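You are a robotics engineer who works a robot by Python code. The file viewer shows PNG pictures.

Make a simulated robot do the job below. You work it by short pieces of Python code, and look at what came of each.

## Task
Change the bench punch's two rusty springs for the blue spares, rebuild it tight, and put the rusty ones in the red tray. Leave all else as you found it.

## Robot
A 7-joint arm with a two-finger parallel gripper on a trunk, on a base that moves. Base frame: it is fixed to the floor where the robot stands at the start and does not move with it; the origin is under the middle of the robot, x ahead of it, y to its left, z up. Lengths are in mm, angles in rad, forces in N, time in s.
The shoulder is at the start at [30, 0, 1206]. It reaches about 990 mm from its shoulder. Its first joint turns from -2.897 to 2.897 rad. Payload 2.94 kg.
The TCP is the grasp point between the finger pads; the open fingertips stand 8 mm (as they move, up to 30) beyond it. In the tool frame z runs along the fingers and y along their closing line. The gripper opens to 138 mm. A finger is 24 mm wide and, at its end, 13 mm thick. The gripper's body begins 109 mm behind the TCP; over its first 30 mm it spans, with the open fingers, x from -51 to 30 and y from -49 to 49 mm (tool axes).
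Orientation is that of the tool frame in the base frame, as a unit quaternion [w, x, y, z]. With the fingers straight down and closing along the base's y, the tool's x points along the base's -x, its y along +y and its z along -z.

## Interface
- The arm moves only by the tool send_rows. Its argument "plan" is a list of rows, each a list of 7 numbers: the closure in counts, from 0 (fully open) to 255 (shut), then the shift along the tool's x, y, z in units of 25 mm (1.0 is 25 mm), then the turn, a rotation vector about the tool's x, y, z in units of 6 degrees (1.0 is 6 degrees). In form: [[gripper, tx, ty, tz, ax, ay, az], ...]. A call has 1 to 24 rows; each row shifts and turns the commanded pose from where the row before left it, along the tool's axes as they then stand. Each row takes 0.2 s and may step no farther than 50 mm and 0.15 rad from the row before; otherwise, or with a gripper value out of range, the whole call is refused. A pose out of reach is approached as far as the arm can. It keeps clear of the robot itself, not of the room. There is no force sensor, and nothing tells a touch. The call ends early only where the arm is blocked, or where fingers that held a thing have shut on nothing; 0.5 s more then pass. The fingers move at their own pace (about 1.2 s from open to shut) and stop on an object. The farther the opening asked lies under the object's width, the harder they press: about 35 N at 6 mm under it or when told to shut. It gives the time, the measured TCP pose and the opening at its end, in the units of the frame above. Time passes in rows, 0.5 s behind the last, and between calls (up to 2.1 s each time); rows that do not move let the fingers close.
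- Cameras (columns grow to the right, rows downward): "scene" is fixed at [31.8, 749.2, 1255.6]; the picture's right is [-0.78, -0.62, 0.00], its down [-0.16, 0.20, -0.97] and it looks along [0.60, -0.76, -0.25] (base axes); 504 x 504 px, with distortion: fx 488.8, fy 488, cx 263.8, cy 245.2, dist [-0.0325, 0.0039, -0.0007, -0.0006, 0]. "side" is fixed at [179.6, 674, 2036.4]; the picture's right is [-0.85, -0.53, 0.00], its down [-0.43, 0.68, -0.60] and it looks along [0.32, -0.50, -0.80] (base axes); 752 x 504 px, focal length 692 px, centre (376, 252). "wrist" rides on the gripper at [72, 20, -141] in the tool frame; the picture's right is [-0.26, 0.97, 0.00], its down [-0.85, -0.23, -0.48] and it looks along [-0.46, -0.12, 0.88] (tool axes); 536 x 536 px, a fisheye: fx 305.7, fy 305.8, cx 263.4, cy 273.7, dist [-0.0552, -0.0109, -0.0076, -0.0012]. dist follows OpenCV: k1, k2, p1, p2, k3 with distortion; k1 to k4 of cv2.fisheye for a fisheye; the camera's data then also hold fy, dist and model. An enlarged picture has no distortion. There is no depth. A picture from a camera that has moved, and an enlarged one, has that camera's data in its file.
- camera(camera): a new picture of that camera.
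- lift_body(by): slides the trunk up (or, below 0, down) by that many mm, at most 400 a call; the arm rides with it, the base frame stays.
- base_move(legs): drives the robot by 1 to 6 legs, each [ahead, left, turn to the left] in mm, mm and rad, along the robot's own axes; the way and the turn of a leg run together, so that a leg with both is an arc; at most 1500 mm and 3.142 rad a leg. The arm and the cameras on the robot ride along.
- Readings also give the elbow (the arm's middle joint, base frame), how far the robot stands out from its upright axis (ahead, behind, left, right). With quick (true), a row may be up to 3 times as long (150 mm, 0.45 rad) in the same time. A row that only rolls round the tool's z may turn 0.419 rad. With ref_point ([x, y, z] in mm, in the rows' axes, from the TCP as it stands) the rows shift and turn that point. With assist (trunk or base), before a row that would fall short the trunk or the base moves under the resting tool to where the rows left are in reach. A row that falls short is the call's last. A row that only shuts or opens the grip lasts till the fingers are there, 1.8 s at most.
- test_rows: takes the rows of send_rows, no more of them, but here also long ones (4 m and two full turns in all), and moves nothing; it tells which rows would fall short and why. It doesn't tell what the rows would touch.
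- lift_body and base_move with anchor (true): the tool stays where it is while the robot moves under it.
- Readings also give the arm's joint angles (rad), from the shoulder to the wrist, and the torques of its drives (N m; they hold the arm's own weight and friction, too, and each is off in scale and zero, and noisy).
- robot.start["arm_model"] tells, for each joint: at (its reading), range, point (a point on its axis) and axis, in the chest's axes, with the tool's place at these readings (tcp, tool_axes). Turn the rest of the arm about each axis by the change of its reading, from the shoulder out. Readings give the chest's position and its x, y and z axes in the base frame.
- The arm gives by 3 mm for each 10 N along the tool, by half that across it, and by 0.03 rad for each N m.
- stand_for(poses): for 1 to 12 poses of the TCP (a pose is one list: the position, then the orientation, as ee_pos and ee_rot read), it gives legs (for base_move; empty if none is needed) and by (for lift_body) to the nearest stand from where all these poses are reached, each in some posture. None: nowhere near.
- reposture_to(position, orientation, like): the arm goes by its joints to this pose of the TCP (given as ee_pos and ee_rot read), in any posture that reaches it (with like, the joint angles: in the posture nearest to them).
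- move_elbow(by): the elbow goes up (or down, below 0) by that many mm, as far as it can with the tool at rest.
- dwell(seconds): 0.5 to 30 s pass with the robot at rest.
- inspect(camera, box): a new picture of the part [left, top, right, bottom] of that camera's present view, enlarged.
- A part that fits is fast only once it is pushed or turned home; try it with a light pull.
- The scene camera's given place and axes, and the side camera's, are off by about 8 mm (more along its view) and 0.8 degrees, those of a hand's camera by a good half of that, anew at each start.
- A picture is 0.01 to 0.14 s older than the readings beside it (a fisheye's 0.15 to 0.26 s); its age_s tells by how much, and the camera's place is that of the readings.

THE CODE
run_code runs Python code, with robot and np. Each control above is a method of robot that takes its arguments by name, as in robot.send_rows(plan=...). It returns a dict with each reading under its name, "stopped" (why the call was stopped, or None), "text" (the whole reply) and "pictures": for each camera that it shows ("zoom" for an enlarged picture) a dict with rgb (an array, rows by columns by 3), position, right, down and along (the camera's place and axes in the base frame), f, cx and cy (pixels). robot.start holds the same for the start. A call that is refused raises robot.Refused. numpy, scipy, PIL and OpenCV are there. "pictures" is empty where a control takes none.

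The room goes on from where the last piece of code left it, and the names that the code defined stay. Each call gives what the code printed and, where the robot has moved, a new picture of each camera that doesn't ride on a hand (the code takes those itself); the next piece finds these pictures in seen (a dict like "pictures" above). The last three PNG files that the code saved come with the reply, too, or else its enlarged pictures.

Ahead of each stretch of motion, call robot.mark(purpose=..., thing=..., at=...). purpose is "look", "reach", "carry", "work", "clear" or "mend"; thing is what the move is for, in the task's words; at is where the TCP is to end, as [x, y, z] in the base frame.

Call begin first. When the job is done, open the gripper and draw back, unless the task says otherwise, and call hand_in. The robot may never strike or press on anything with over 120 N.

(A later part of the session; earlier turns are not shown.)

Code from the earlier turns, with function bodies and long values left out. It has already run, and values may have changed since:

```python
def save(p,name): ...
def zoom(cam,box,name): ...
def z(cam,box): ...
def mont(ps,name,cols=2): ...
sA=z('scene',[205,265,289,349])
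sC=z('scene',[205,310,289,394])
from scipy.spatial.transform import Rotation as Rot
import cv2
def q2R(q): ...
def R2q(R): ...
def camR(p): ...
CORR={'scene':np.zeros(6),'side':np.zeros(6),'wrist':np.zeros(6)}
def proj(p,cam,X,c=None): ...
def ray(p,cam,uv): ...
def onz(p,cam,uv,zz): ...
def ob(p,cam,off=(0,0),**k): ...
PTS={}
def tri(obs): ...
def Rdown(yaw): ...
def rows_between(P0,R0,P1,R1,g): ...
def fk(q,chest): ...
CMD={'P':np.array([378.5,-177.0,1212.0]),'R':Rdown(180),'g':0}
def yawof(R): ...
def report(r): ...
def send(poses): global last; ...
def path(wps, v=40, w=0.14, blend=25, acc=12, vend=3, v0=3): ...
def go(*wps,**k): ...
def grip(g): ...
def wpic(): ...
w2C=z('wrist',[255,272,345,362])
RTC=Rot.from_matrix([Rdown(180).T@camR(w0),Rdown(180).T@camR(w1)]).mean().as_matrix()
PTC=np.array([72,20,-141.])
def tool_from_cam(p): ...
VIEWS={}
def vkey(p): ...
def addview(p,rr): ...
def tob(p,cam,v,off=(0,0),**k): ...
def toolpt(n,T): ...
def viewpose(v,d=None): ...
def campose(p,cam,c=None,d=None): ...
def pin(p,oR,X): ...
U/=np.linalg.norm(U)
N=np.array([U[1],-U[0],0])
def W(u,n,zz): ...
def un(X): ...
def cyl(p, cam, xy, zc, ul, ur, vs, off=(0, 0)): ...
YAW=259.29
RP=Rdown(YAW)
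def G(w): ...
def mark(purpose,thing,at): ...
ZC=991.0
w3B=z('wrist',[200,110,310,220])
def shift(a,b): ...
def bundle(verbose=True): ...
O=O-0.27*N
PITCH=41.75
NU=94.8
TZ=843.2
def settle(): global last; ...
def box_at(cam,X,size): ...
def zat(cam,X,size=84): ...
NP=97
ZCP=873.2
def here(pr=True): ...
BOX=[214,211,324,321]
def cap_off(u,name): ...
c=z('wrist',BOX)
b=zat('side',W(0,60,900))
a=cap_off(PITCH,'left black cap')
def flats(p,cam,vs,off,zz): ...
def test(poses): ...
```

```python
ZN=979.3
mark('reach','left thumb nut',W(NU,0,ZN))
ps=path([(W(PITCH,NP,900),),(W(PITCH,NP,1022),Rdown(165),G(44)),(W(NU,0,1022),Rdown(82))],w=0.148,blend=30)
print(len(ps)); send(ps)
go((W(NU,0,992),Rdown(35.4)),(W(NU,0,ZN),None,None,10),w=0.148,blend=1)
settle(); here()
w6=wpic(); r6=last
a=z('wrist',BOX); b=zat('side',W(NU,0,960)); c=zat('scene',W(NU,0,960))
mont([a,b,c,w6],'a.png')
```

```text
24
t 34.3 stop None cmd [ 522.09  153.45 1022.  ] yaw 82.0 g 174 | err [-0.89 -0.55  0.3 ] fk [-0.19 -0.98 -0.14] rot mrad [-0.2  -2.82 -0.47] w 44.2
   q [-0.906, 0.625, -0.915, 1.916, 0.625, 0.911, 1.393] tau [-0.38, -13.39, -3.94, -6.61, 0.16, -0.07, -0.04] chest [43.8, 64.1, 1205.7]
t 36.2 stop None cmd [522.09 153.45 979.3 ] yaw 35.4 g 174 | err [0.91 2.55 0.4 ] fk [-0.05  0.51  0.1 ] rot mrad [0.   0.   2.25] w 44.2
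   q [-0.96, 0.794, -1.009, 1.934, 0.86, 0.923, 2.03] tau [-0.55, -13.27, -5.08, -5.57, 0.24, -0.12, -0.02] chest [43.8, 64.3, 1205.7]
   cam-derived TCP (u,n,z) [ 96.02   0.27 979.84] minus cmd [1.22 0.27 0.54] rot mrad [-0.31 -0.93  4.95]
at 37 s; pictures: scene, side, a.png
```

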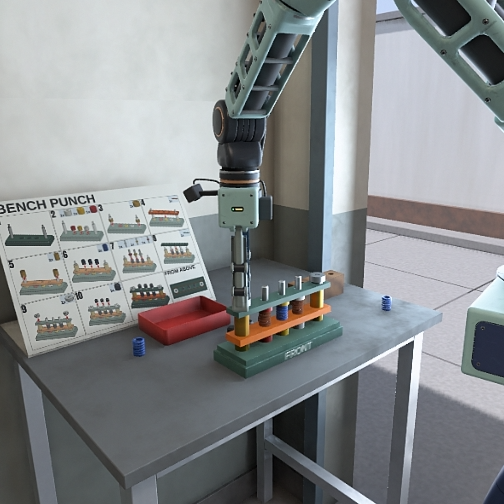

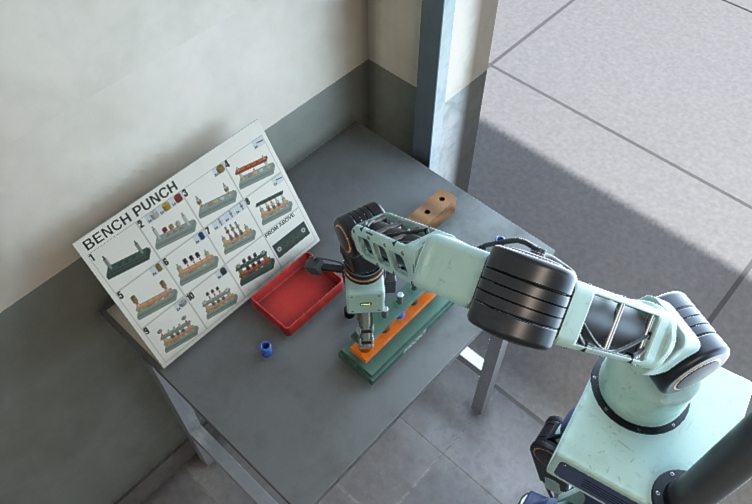

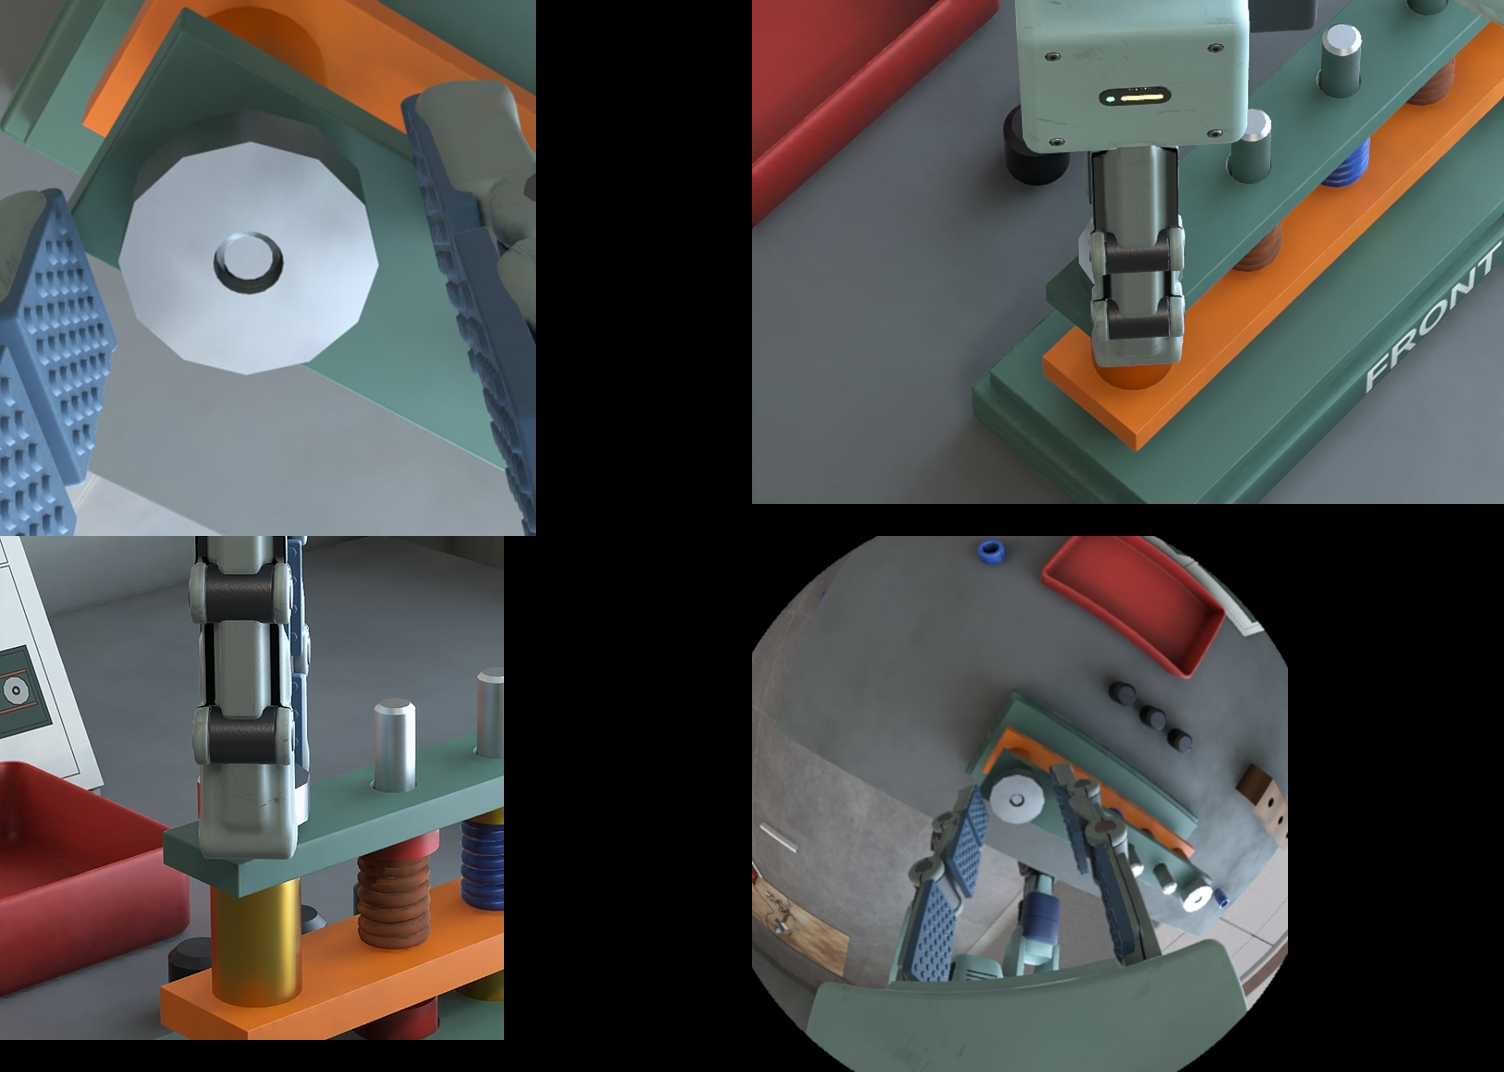

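```python
def camtool():
    c=CORR['wrist']; return PTC+RTC@c[:3],RTC@Rot.from_rotvec(c[3:]*1e-3).as_matrix()
def intool(p,uv,zt):
    o,R=camtool(); d=R@np.array([(uv[0]-p['cx'])/p['f'],(uv[1]-p['cy'])/p['f'],1]); return o+d*(zt-o[2])/d[2]
def ptool(p,X): return pin(p,camtool(),np.array(X,float))
w6A=a; d6=b; s6=c
print(intool(w6A,(248.5,262.5),ZN-963.6))
w6B=z('wrist',[205,145,305,245]); w6C=z('wrist',[375,300,475,400]); w6D=z('wrist',[350,130,450,230]); w6E=z('wrist',[476,225,536,305])
mont([w6B,w6C,w6D,w6E],'a.png')
```

```text
[ 1.32 -0.21 15.7 ]
at 37 s; pictures: a.png
```

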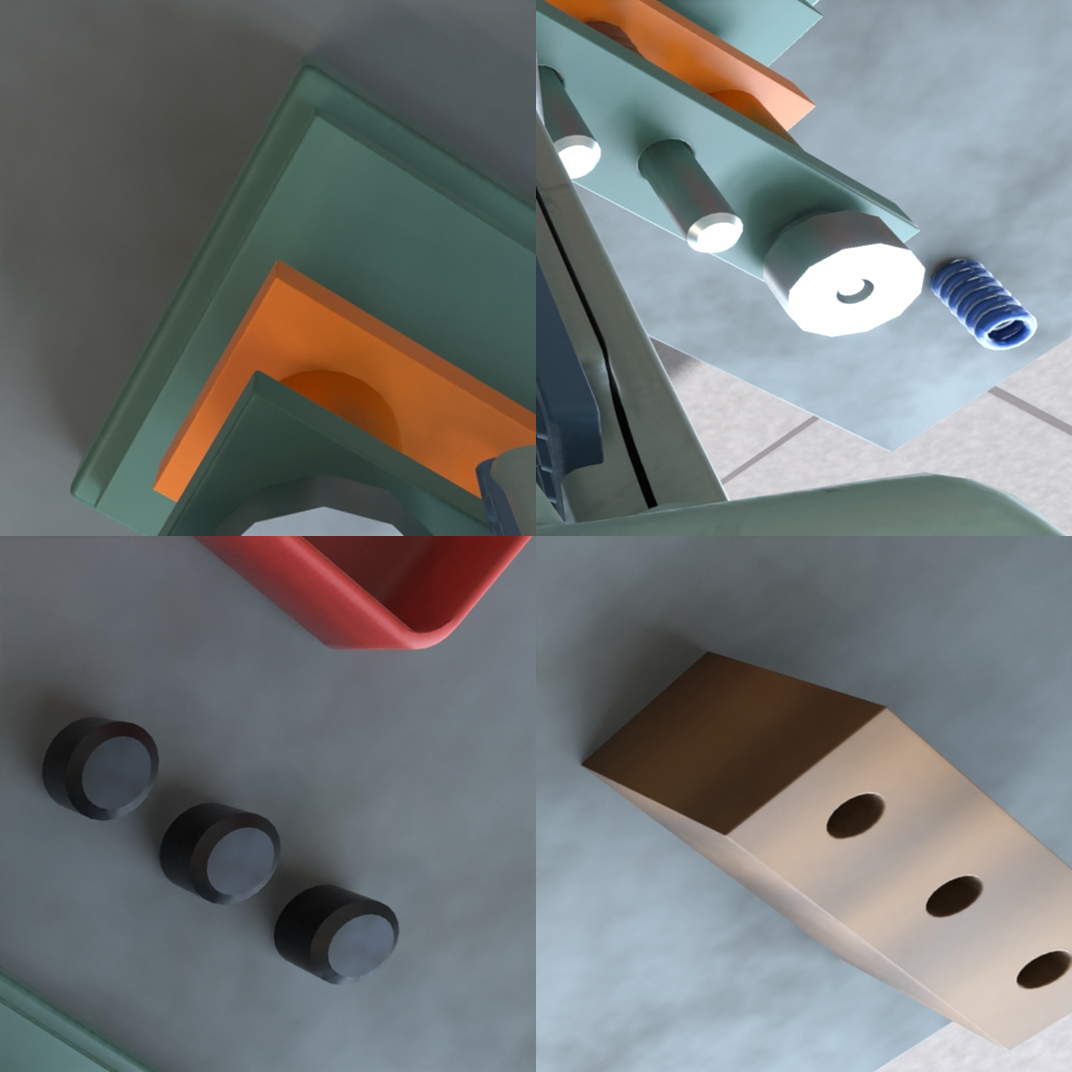

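```python
v6=addview(w6,r6); VIEWS[v6]['P']=0.5*tool_from_cam(w6)[0]+0.3*CMD['P']+0.2*np.array(r6['ee_pos'])
for V in VIEWS.values(): V['sig']=np.maximum(V.get('sig',0),np.array([.65,.65,.65,1.2,1.2,1.2]))
ob(w6A,'wrist',nutL=(248.5,262.5))
ob(w6B,'wrist',bBL=(317,114),oBL=(279,277),oFL=(153,490),tBL=(258,388))
ob(w6C,'wrist',(536,0),nutR=(855,290),tBR=(919,230),oBR=(815,105),bBR=(822,15),spR=(1010,332))
ob(w6E,'wrist',(536,536),h1=(855.5,815.5),h2=(954.5,896),h3=(1045,970),kFL=(727,835),kBL=(886,707),kFLb=(582,765),kFR=(1009,1049))
bundle()
print(intool(w6A,(248.5,262.5),ZN-963.6)); P,R=viewpose(v6); print(un(P),R.T@(PTS['nutL']-P))
CAPP=[onz(w6D,'wrist',np.array(uv)-(0,536),TZ+21.9) for uv in((116,772.5),(239.5,860),(360.5,945))]
print([un(c) for c in CAPP])
```

```text
view [-0.11 -0.79 -0.39 -0.35  0.21 -1.1 ]
view [-1.17 -0.44  0.17  0.13 -0.12  0.8 ]
view [-0.05  0.38 -2.18  0.1   0.41  1.35]
view [ 0.36  0.37  0.25  0.66 -0.85  1.12]
view [ 0.03  0.18 -0.04 -0.17  0.4  -0.27]
view [-0.26  0.63 -0.11 -0.26 -0.24 -0.  ]
view [ 0.69  0.22  0.05  0.11 -0.52  0.35]
view [ 0.29  0.1   0.02 -0.06  0.1  -0.05]
view [-0.6  -1.36  0.42 -0.17 -0.02 -1.49]
scene [ 9.78  0.97 -1.14  3.02 17.62  8.25] sd [1.51 1.15 1.67 1.13 1.68 0.74]
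side [ 1.56 -3.44 -7.57 -2.23  4.69  3.31] sd [1.47 1.29 2.11 0.94 1.16 1.25]
wrist [-1.17 -4.44 -2.97  1.09 -5.26  3.61] sd [0.21 0.29 0.6  0.91 1.11 1.44]
{'sx': 20.98, 'sy': 47.98, 'szL': -122.7, 'szU': -164.57, 'kx': 13.1, 'ky1': 37.17, 'kz1': -7.77, 'ky2': 38.16, 'kz2': -47.97, 'tx': 11.87, 'ty': 23.3, 'tz': 28.7} cost 84.85192388163574
bBL [119.54  39.87 870.84] sd [0.45 0.49 0.69] [0.4, 0.5, 0.2]
bBR [-119.16   39.81  870.8 ] sd [0.36 0.38 0.69] [0.3, 0.6, 0.5, 0.6]
bFL [119.43 -39.52 870.95] sd [0.48 0.52 0.68] [0.4, 1.1, 1.2]
bFR [-119.02  -39.58  870.82] sd [0.33 0.35 0.68] [0.5, 0.2, 0.4, 0.6, 0.2, 0.3]
cap1 [ 42.14   0.36 982.57] sd [0.35 0.4  0.58] [0.3, 0.9, 0.1, 1.2, 5.0, 1.6]
cap2 [  0.38   0.26 982.5 ] sd [0.32 0.36 0.57] [0.4, 0.4, 0.6, 2.7, 0.3]
cap3 [-41.47   0.27 982.47] sd [0.3  0.34 0.58] [0.5, 0.6, 0.6, 0.1]
h1 [-189.4   129.74  891.18] sd [0.49 0.52 0.69] [0.5, 0.5, 1.0, 0.2, 0.5]
h2 [-239.29  129.76  891.22] sd [0.53 0.56 0.69] [0.8, 0.3, 0.4, 0.1, 0.2]
h3 [-289.28  129.66  891.33] sd [0.56 0.62 0.69] [0.3, 0.3, 0.5, 0.5, 0.2, 0.4]
kBL [-164.48  151.22  891.23] sd [0.5  0.52 0.69] [1.0, 0.4, 0.7, 1.5, 0.2]
kBR [-313.81  151.11  891.26] sd [0.65 0.68 0.7 ] [0.7, 0.4, 0.5, 1.0]
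kFL [-164.61  108.05  891.28] sd [0.46 0.48 0.69] [0.2, 0.4, 0.5, 3.2, 0.5]
kFLb [-164.25  107.81  842.52] sd [0.48 0.51 0.79] [1.2, 1.2, 0.2, 0.3, 0.1]
kFR [-313.56  108.01  891.23] sd [0.57 0.64 0.7 ] [0.7, 1.7, 0.6, 0.8, 0.8, 1.2]
kFRb [-313.48  107.71  842.38] sd [0.62 0.69 0.8 ] [1.3, 0.8, 1.3, 0.8]
nutL [ 95.23   0.13 963.29] sd [0.4  0.44 0.59] [1.0, 0.6, 0.8, 1.3, 0.3, 0.6]
nutR [-94.45   0.16 963.26] sd [0.3  0.33 0.58] [1.7, 0.5, 0.7, 0.5, 0.3, 0.8, 0.7]
oBL [114.57  20.06 898.65] sd [0.44 0.48 0.66] [0.2, 3.6, 0.9]
oBR [-114.23   19.96  898.74] sd [0.33 0.35 0.65] [0.3, 0.4, 0.6, 0.3, 0.6]
oFL [114.74 -19.64 898.99] sd [0.42 0.47 0.65] [1.9, 0.4, 0.4, 1.2, 1.2]
oFLb [114.32 -19.27 886.57] sd [0.54 0.62 0.8 ] [0.1, 0.2]
oFR [-114.23  -19.72  898.77] sd [0.32 0.34 0.65] [0.8, 0.6, 2.5, 0.1, 0.7, 0.4]
spL [211.55 152.81 870.4 ] sd [0.7  0.7  0.72] [0.4, 1.2, 0.8]
spR [-300.49  -23.97  870.57] sd [0.49 0.58 0.72] [0.9, 0.9, 0.8, 0.8, 1.2]
tBL [114.56  17.36 946.88] sd [0.43 0.47 0.61] [1.2, 1.5, 1.0]
tBR [-114.08   16.75  947.1 ] sd [0.32 0.34 0.61] [1.4, 0.3, 0.2, 0.5, 1.0]
tFL [114.59 -16.55 946.97] sd [0.43 0.48 0.6 ] [0.4, 1.1, 2.8, 0.1]
tFLb [114.34 -16.45 937.17] sd [0.53 0.6  0.74] [0.2, 0.2]
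tFR [-114.01  -16.64  946.94] sd [0.3  0.33 0.6 ] [0.6, 0.9, 0.2, 0.4, 1.0, 0.7]
[ 1.19 -0.22 15.7 ]
[ 94.45  -0.08 980.11] [ 0.71 -0.41 16.81]
[array([ 40.98,  96.33, 865.1 ]), array([  1.86,  96.77, 865.1 ]), array([-39.4 ,  97.35, 865.1 ])]
at 37 s; pictures: none, as the robot has not moved
```

```python
O=O+0.37*U+0.22*N; TZ=842.7
def roll(dyaw,dz=0,step=20,g=None,ease=True,tail=()):
    y0=yawof(CMD['R']); P0=CMD['P'].copy(); g=CMD['g'] if g is None else g
    n=max(1,int(np.ceil(abs(dyaw)/step+(1.0 if ease else 0))))
    wts=np.ones(n)
    if ease and n>=3: wts[0]=wts[-1]=0.5
    t=np.cumsum(wts)/wts.sum()
    return [(P0+[0,0,dz*k],Rdown(y0+dyaw*k),g) for k in t]
mark('work','left thumb nut',CMD['P'])
grip(G(20))
send(roll(30,step=8))
settle(); report(last); here()
a=z('wrist',BOX); b=zat('side',W(NU,0,960)); c=zat('scene',W(NU,0,960)); e=z('scene',[205,310,289,394])
print(shift(sC,e))
mont([a,b,c,e],'a.png')
```

```text
t 37.4 stop None cmd [522.09 153.45 979.3 ] yaw 35.4 g 218 | err [0.71 2.65 0.5 ] fk [ 0.03 -0.29  0.1 ] rot mrad [0.   0.   4.15] w 31.8
   q [-0.958, 0.794, -1.009, 1.934, 0.86, 0.923, 2.028] tau [0.37, -13.7, -5.65, -6.09, 0.05, -0.31, -0.01] chest [43.7, 64.4, 1205.7]
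t 38.7 stop None cmd [522.09 153.45 979.3 ] yaw 65.4 g 218 | err [0.91 2.55 0.6 ] fk [-0.05  1.01 -0.14] rot mrad [-1.08  1.68  1.83] w 31.8
   q [-0.887, 0.726, -0.895, 1.932, 0.754, 0.862, 1.585] tau [1.54, -13.52, -5.29, -5.88, -0.3, -0.59, -0.07] chest [43.6, 64.5, 1205.7]
t 39.2 stop None cmd [522.09 153.45 979.3 ] yaw 65.4 g 218 | err [0.91 2.55 0.6 ] fk [-0.22  0.63 -0.14] rot mrad [-1.08  1.68  1.83] w 31.8
   q [-0.887, 0.726, -0.895, 1.932, 0.752, 0.862, 1.585] tau [0.64, -13.38, -5.7, -6.04, -0.2, -0.69, -0.1] chest [43.6, 64.5, 1205.7]
   cam-derived TCP (u,n,z) [ 95.55  -1.84 980.49] minus cmd [ 1.12 -1.62  1.19] rot mrad [2.66 0.91 1.62]
((0.022969333901556865, -0.04416786638444137), 0.7031653362791985)
at 39 s; pictures: scene, side, a.png
```

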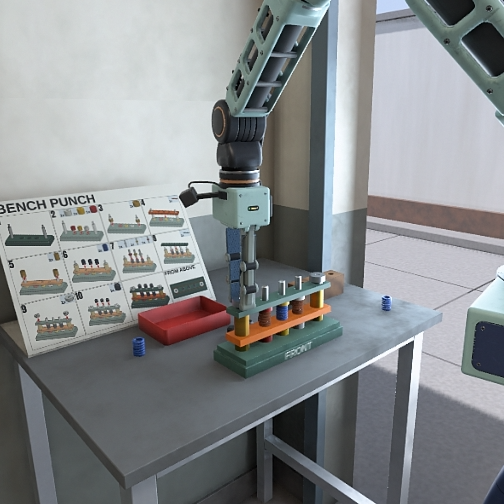

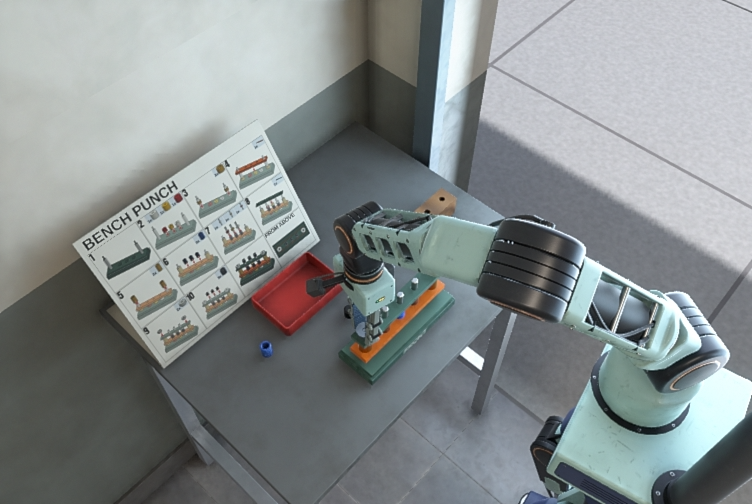

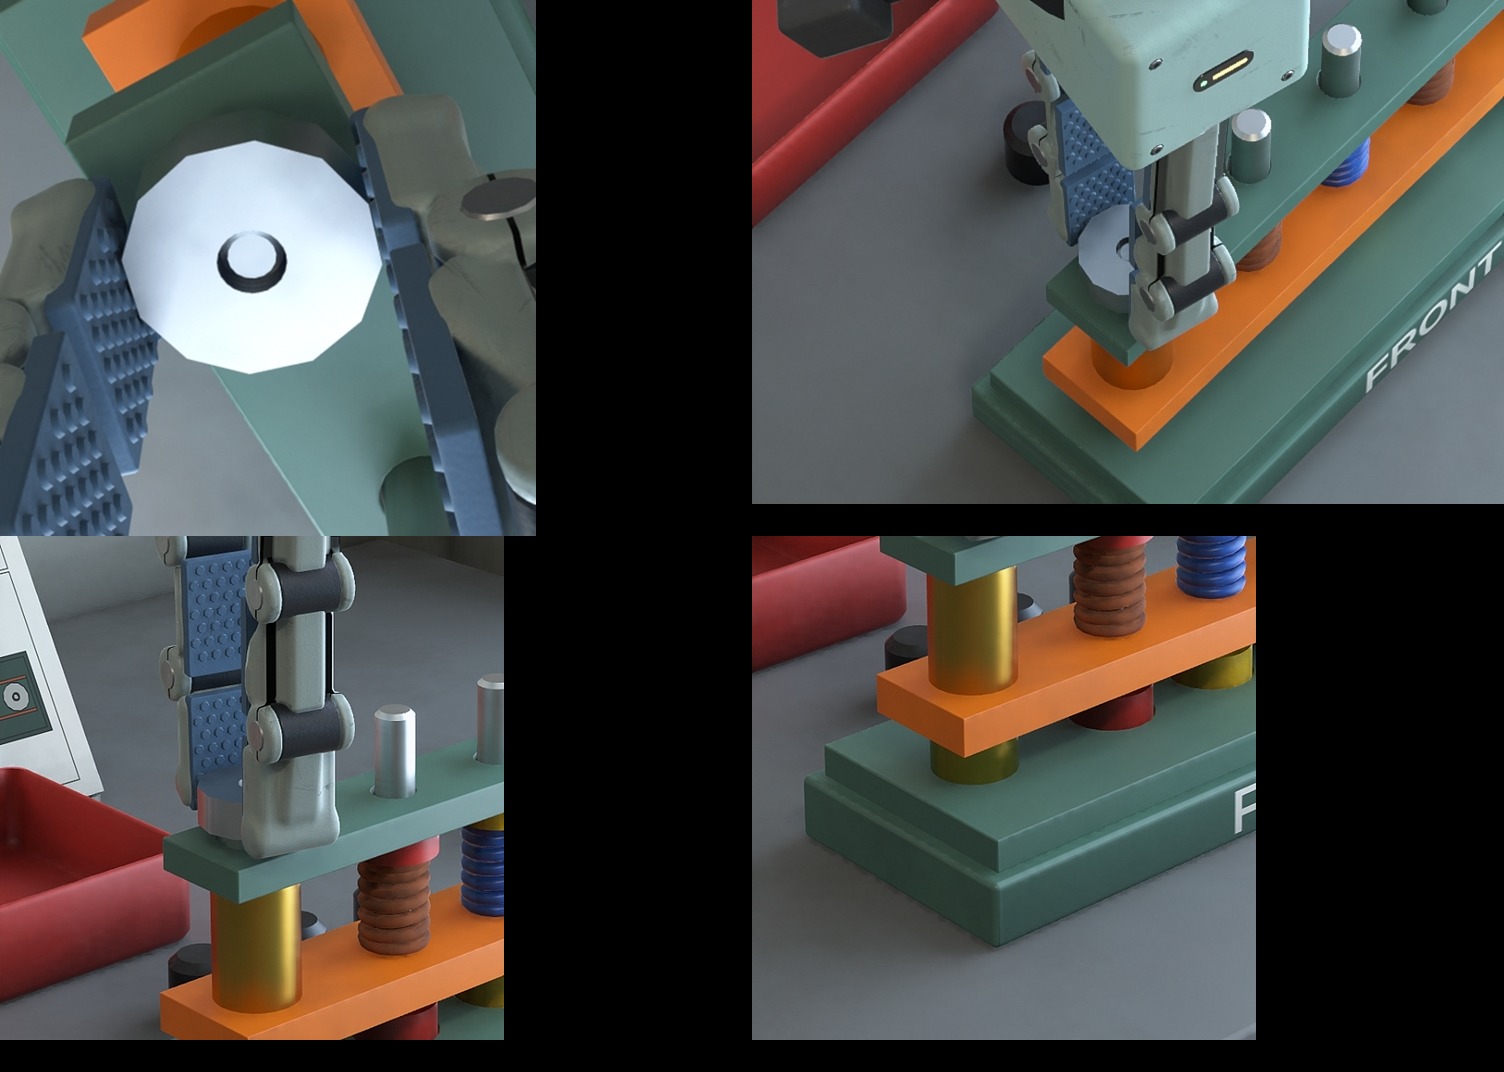

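```python
s7=c; w7A=a
try:
    send(roll(270,dz=1.2,step=20))
except robot.Refused as ex:
    print('refused',ex)
    send(roll(270,dz=0,step=20))
settle(); report(last); here()
a=z('wrist',BOX); b=zat('side',W(NU,0,960)); c=z('scene',[205,265,289,349]); e=z('scene',[205,310,289,394])
print(shift(sC,e))
mont([a,b,c,sA],'a.png')
```

```text
t 42.6 stop None cmd [522.09 153.45 980.5 ] yaw 335.4 g 218 | err [0.71 0.85 1.3 ] fk [0.34 1.01 0.34] rot mrad [2.81 3.48 1.99] w 31.8
   q [-0.033, 0.529, 0.199, 1.93, -0.15, 0.698, -2.393] tau [0.79, -15.14, -0.5, -8.16, -0.55, 0.01, -0.04] chest [43.5, 64.6, 1205.6]
t 43.1 stop None cmd [522.09 153.45 980.5 ] yaw 335.4 g 218 | err [0.61 0.95 1.3 ] fk [-0.8   0.93 -0.34] rot mrad [ 0.    0.   10.24] w 31.8
   q [-0.035, 0.527, 0.199, 1.936, -0.155, 0.693, -2.393] tau [1.97, -14.98, -0.4, -7.54, -0.29, -0.12, -0.03] chest [43.6, 64.5, 1205.5]
   cam-derived TCP (u,n,z) [ 97.14   0.72 983.15] minus cmd [2.71 0.94 2.65] rot mrad [-0.68 -2.14  7.37]
((0.034545002644250644, -0.061373158867013444), 0.7090948136756197)
at 43 s; pictures: scene, side, a.png
```

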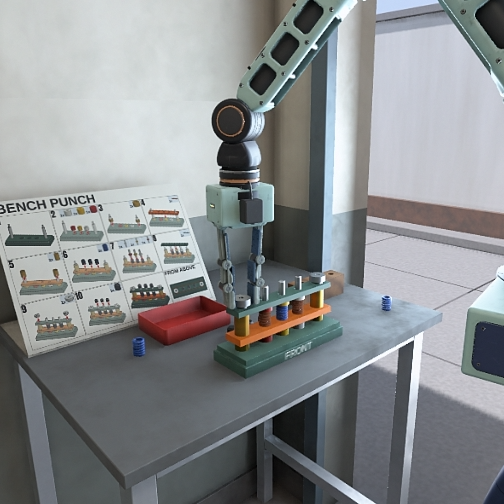

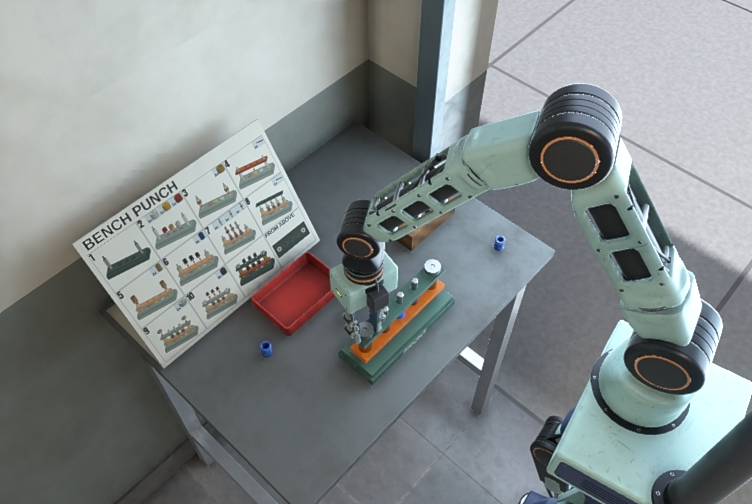

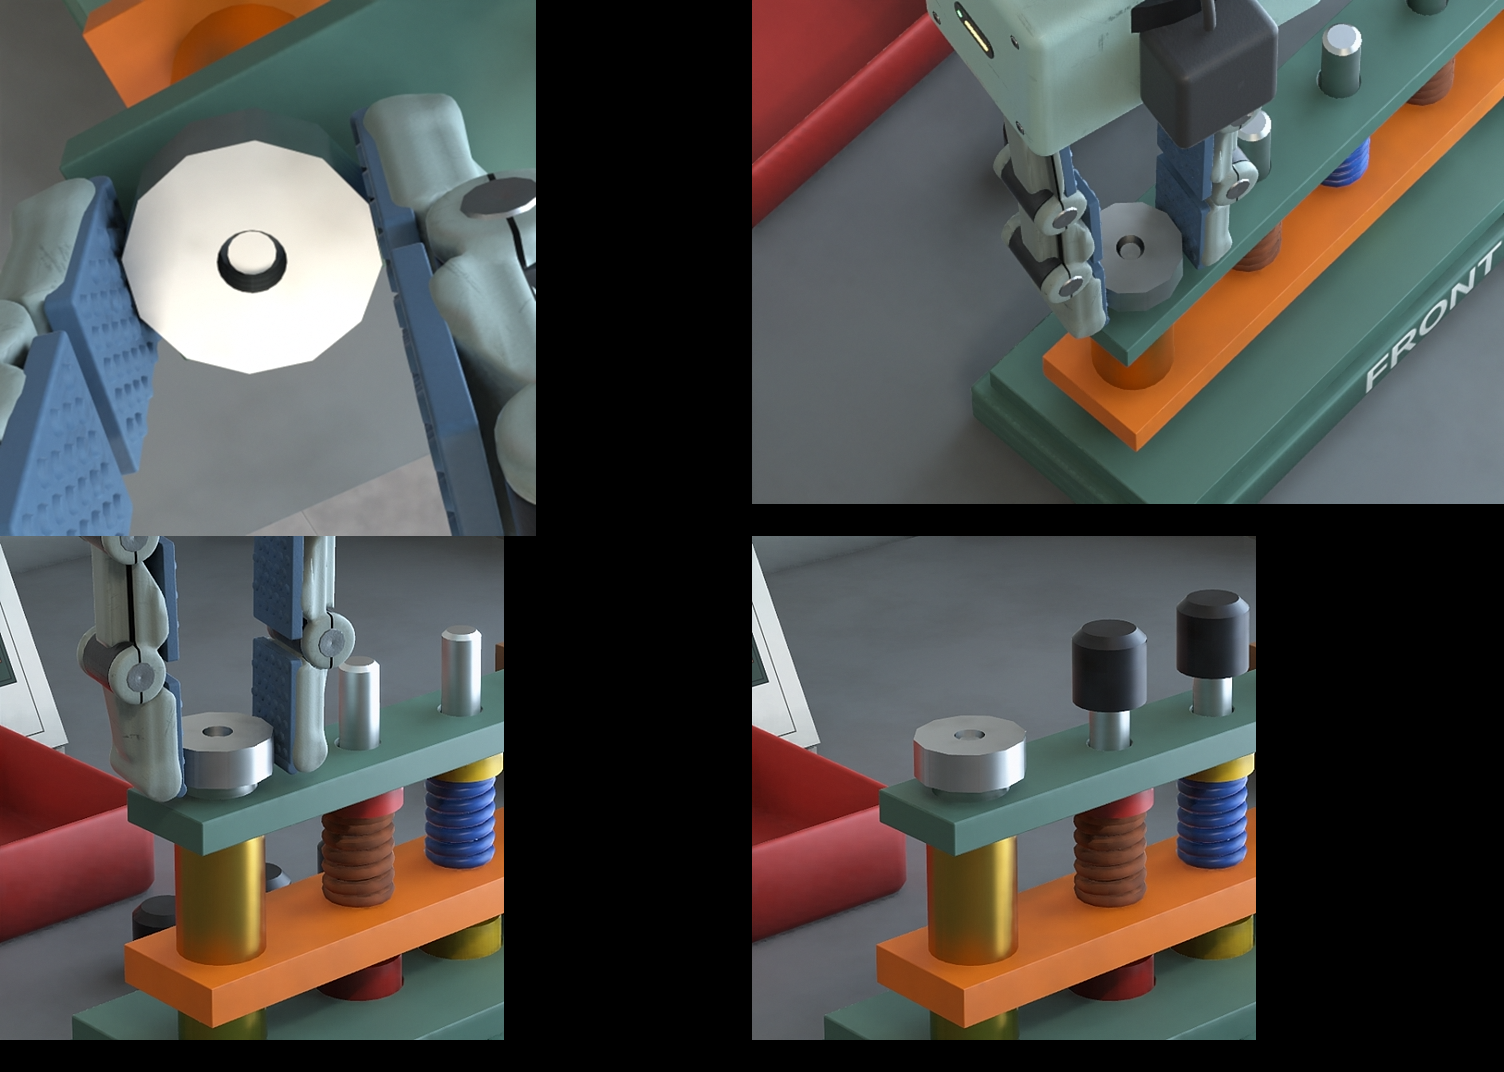

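```python
c_prev=c
send([(CMD['P']+[0,0,1.2],CMD['R'],CMD['g']),(CMD['P']+[0,0,2.4],CMD['R'],CMD['g'])])
settle(); report(last)
a=z('wrist',BOX); c=z('scene',[205,265,289,349])
def crop(p,b,k=3):
    return cv2.resize(p['rgb'][b[1]:b[3],b[0]:b[2]],None,fx=k,fy=k,interpolation=cv2.INTER_CUBIC)
CB=[130,130,305,305]
mont([crop(sA,CB),crop(c_prev,CB),crop(c,CB),a],'a.png',3)
```

```text
t 43.6 stop None cmd [522.09 153.45 982.9 ] yaw 335.4 g 218 | err [ 0.61  0.95 -1.1 ] fk [ 0.05  1.05 -1.94] rot mrad [ 0.    0.   10.24] w 31.8
   q [-0.035, 0.525, 0.199, 1.936, -0.155, 0.693, -2.393] tau [1.56, -17.74, -0.32, -8.1, -0.26, -0.03, -0.01] chest [44.0, 64.6, 1205.4]
t 44.1 stop None cmd [522.09 153.45 982.9 ] yaw 335.4 g 218 | err [ 0.61  0.95 -1.1 ] fk [-0.46  1.2  -2.74] rot mrad [ 0.    0.   10.24] w 31.8
   q [-0.035, 0.527, 0.199, 1.936, -0.154, 0.693, -2.393] tau [1.24, -16.79, -0.26, -8.42, -0.36, 0.02, 0.05] chest [44.0, 64.6, 1205.5]
at 44 s; pictures: scene, side, a.png
```

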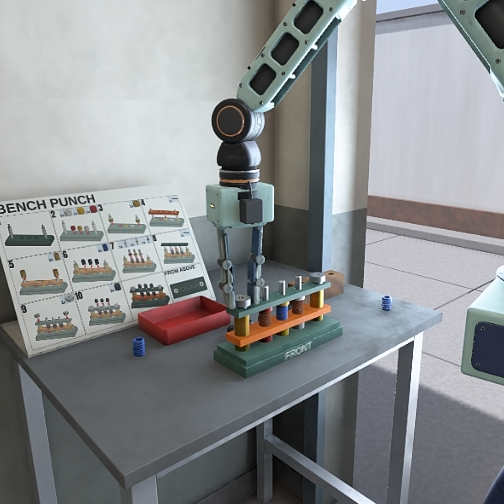

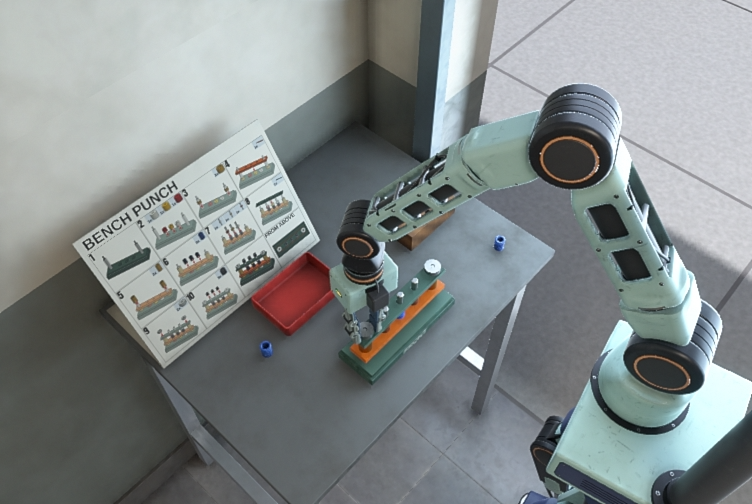

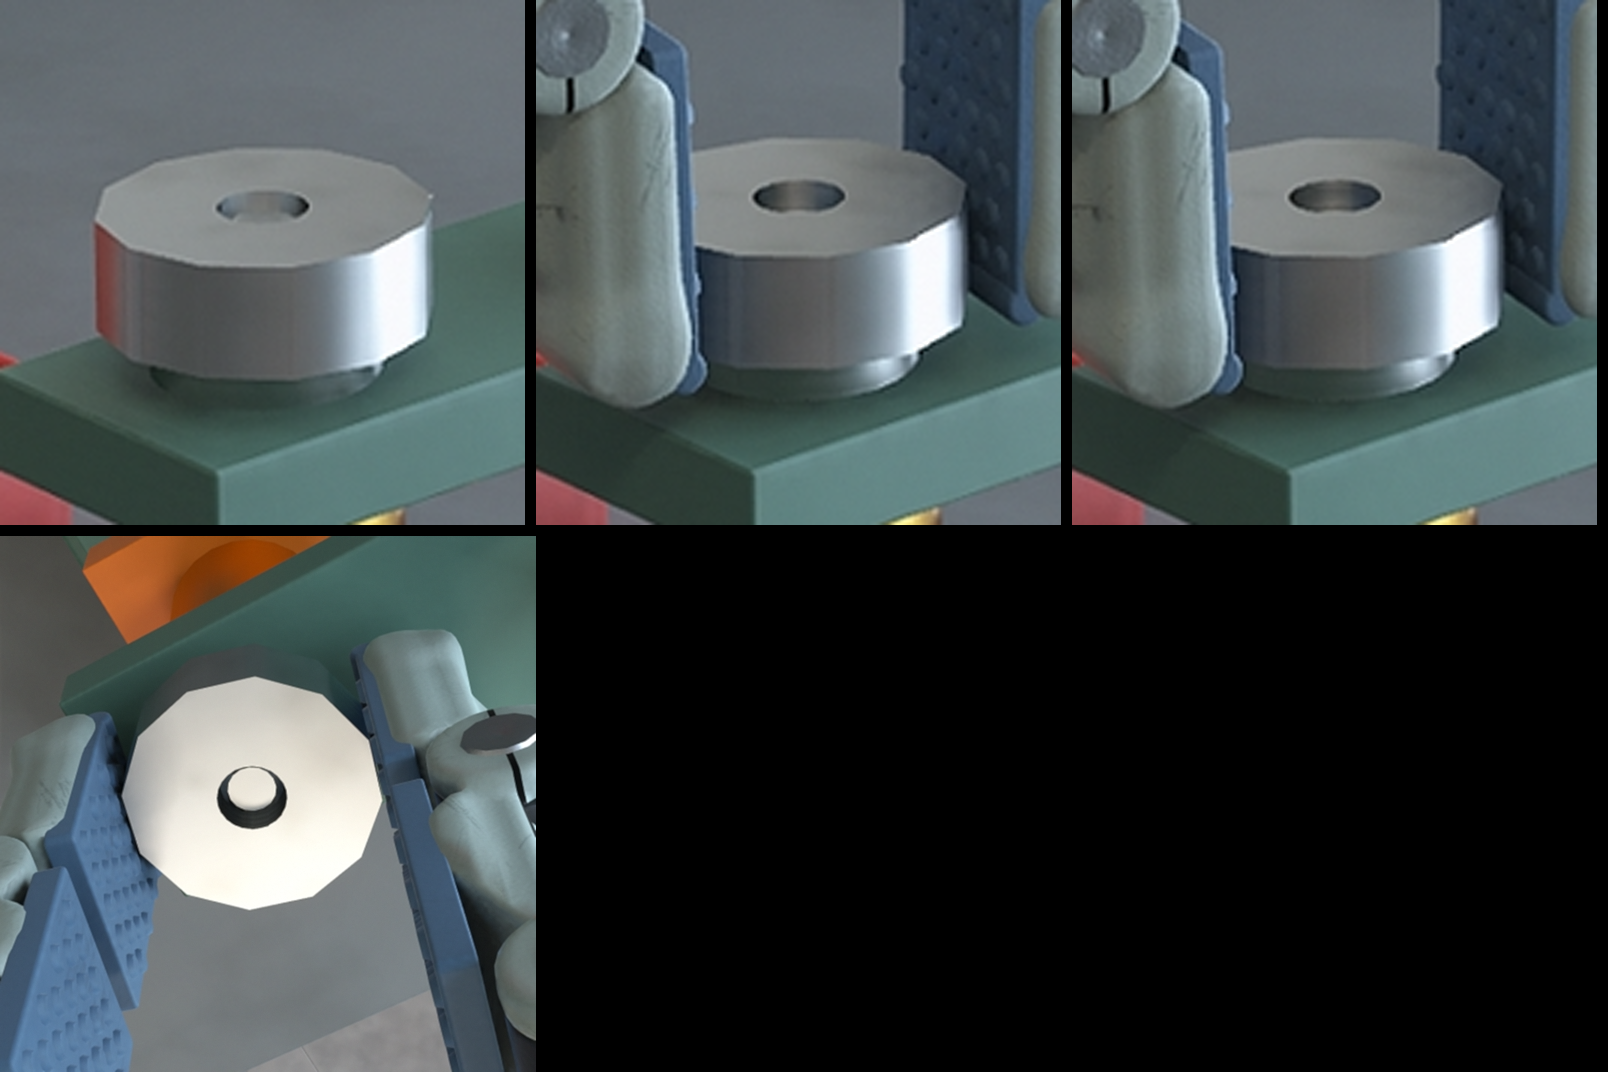

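```python
TURN={'L':300,'R':0}; PIT=1.25
def rewind(yaw_to,dyaw,P,g=None):
    ps=roll(dyaw,step=23); P0=CMD['P'].copy(); n=len(ps)
    return [(P0+(np.array(P)-P0)*(k+1)/n,R,gg) for k,(_,R,gg) in enumerate(ps)]
print(test([(CMD['P'],Rdown(y),170) for y in np.linspace(335.4,5.4,8)]+[(CMD['P'],Rdown(y),170) for y in np.linspace(5.4,365.4,10)]))
mark('work','left thumb nut',W(NU,0,ZN+2))
grip(G(42))
send(rewind(5.4,-330,W(NU-0.4,-0.2,ZN+1.0)))
a0=z('wrist',BOX)
grip(G(20))
a1=z('wrist',BOX)
send(roll(330,dz=1.15+2.2,step=21)); TURN['L']+=330
settle(); report(last)
a=z('wrist',BOX); c=z('scene',[205,265,289,349])
mont([crop(sA,CB),crop(c_prev,CB),crop(c,CB),a0,a1,a],'a.png',3)
```

```text
every row is in reach
t 44.9 stop None cmd [522.09 153.45 982.9 ] yaw 335.4 g 178 | err [-0.39  0.25 -0.6 ] fk [-0.36 -0.27 -0.07] rot mrad [0.   0.   0.04] w 42.0
   q [-0.035, 0.522, 0.197, 1.934, -0.152, 0.7, -2.389] tau [-0.7, -14.97, 0.86, -6.64, 0.21, 0.0, 0.03] chest [43.7, 64.2, 1205.5]
t 48.6 stop None cmd [522.1  153.42 980.3 ] yaw 5.4 g 178 | err [0.6  0.48 0.9 ] fk [1.4  0.22 0.25] rot mrad [2.   0.09 1.77] w 42.0
   q [-1.012, 0.857, -1.1, 1.934, 0.942, 0.984, 2.501] tau [0.07, -13.09, -5.29, -5.49, 0.1, -0.1, -0.09] chest [45.0, 64.5, 1205.4]
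t 49.4 stop None cmd [522.1  153.42 980.3 ] yaw 5.4 g 218 | err [1.1  0.68 0.7 ] fk [1.52 1.12 0.38] rot mrad [3.9  2.19 1.77] w 30.6
   q [-1.011, 0.855, -1.098, 1.934, 0.942, 0.984, 2.499] tau [0.15, -13.11, -6.5, -4.2, -0.38, -0.04, -0.13] chest [45.2, 64.7, 1205.4]
t 53.2 stop None cmd [522.1  153.42 983.65] yaw 335.4 g 218 | err [ 1.8   1.38 -1.65] fk [ 1.98  0.19 -1.36] rot mrad [ 1.53 -2.38  0.04] w 29.6
   q [-0.017, 0.527, 0.218, 1.934, -0.169, 0.695, -2.375] tau [0.88, -16.22, 0.32, -6.38, -0.04, 0.45, -0.02] chest [45.0, 64.6, 1206.4]
t 53.7 stop None cmd [522.1  153.42 983.65] yaw 335.4 g 218 | err [ 1.8   1.38 -1.65] fk [ 1.82  1.29 -1.38] rot mrad [ 1.53 -2.38  1.99] w 29.6
   q [-0.017, 0.527, 0.22, 1.934, -0.169, 0.695, -2.379] tau [0.59, -15.71, 0.14, -6.47, -0.04, 0.54, -0.08] chest [45.0, 64.7, 1206.3]
at 54 s; pictures: scene, side, a.png
```

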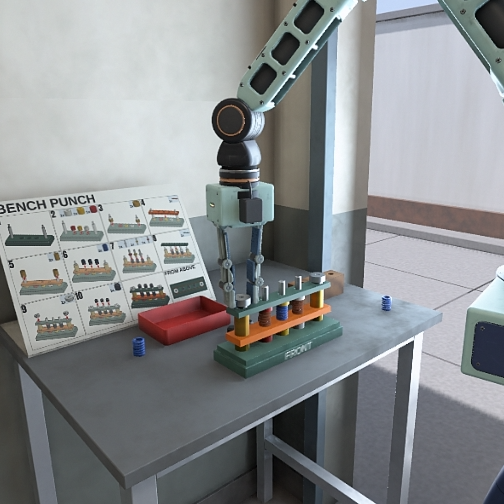

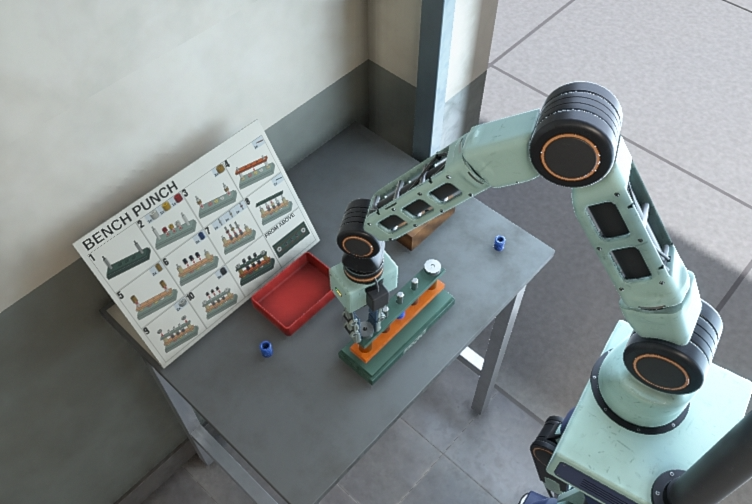

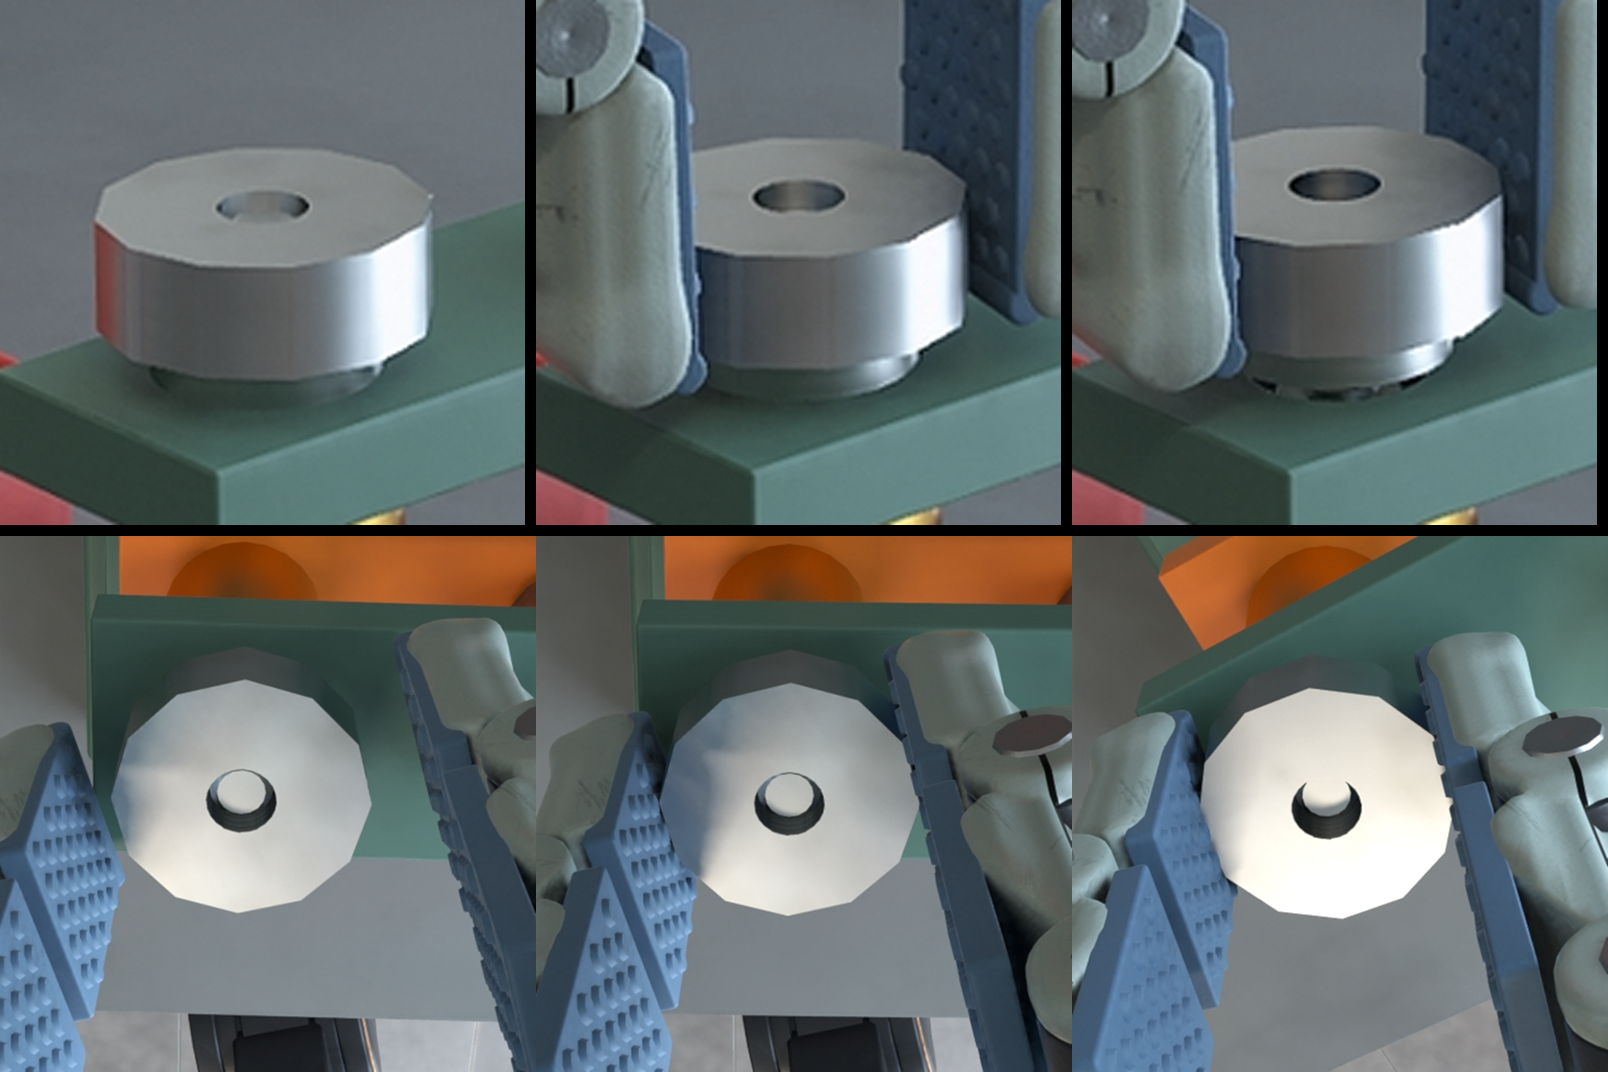

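```python
def flats_tool(p,vs,off,zt):
    X=np.array([intool(p,np.array(v)-off,zt) for v in vs]); c=X.mean(0); d=(X-c)@CMD['R'].T
    ang=np.arctan2(d[:,1],d[:,0]); ph=np.degrees(np.angle(np.exp(12j*ang).mean())/12)
    return c,np.linalg.norm(d,axis=1).mean()*2,(ph+15)%30
print(flats_tool(a,[(1310,688),(1373,695),(1343,918),(1279,911),(1250,708),(1402,897)],(1072,536),16.5))
c_prev=c
grip(G(42))
send(rewind(13.4,-322,W(NU-0.6,-0.4,ZN+2.0)))
a0=z('wrist',BOX)
grip(G(20))
a1=z('wrist',BOX)
send(roll(330,dz=1.15+2.4,step=21)); TURN['L']+=330
settle(); report(last)
a=z('wrist',BOX); c=z('scene',[205,265,289,349])
mont([crop(sA,CB),crop(c_prev,CB),crop(c,CB),a0,a1,a],'a.png',3)
```

```text
(array([-0.52,  0.1 , 16.5 ]), np.float64(31.89566345077054), np.float64(12.413752652331267))
t 54.2 stop None cmd [522.1  153.42 983.65] yaw 335.4 g 178 | err [ 1.3  -0.32 -1.45] fk [ 0.84  0.57 -0.42] rot mrad [ 1.53 -2.38  1.99] w 41.9
   q [-0.016, 0.524, 0.22, 1.936, -0.168, 0.696, -2.381] tau [-0.42, -14.52, 0.59, -6.53, 0.2, -0.06, 0.07] chest [44.6, 64.5, 1206.4]
t 57.7 stop None cmd [521.87 153.26 981.3 ] yaw 13.4 g 178 | err [-0.27  0.64 -2.5 ] fk [ 0.63  0.85 -1.37] rot mrad [ 0.23 -1.99 -5.27] w 41.9
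   q [-0.998, 0.838, -1.072, 1.936, 0.92, 0.963, 2.381] tau [0.18, -12.97, -5.17, -6.01, 0.31, 0.06, -0.09] chest [44.6, 64.4, 1206.1]
t 58.9 stop None cmd [521.87 153.26 981.3 ] yaw 13.4 g 218 | err [-0.37  1.04 -2.7 ] fk [ 0.77  1.45 -1.22] rot mrad [0.   0.   4.67] w 30.6
   q [-0.997, 0.836, -1.07, 1.936, 0.918, 0.962, 2.37] tau [0.56, -13.82, -7.63, -5.17, -0.61, -0.48, -0.02] chest [44.8, 64.8, 1206.1]
t 62.7 stop None cmd [521.87 153.26 984.85] yaw 343.4 g 218 | err [ 0.93  1.44 -4.55] fk [ 0.93  1.01 -3.86] rot mrad [ 1.98 -0.29 -1.43] w 29.4
   q [0.014, 0.532, 0.257, 1.936, -0.199, 0.698, -2.491] tau [1.37, -16.78, 0.28, -7.96, -0.45, 0.63, -0.09] chest [45.1, 65.0, 1206.1]
t 63.2 stop None cmd [521.87 153.26 984.85] yaw 343.4 g 218 | err [ 0.93  1.44 -4.55] fk [ 0.86  1.41 -3.81] rot mrad [ 1.98 -0.29  0.84] w 29.4
   q [0.014, 0.532, 0.258, 1.936, -0.199, 0.698, -2.491] tau [1.65, -17.16, -0.25, -7.98, -0.35, 0.49, -0.1] chest [45.1, 64.9, 1206.1]
at 63 s; pictures: scene, side, a.png
```

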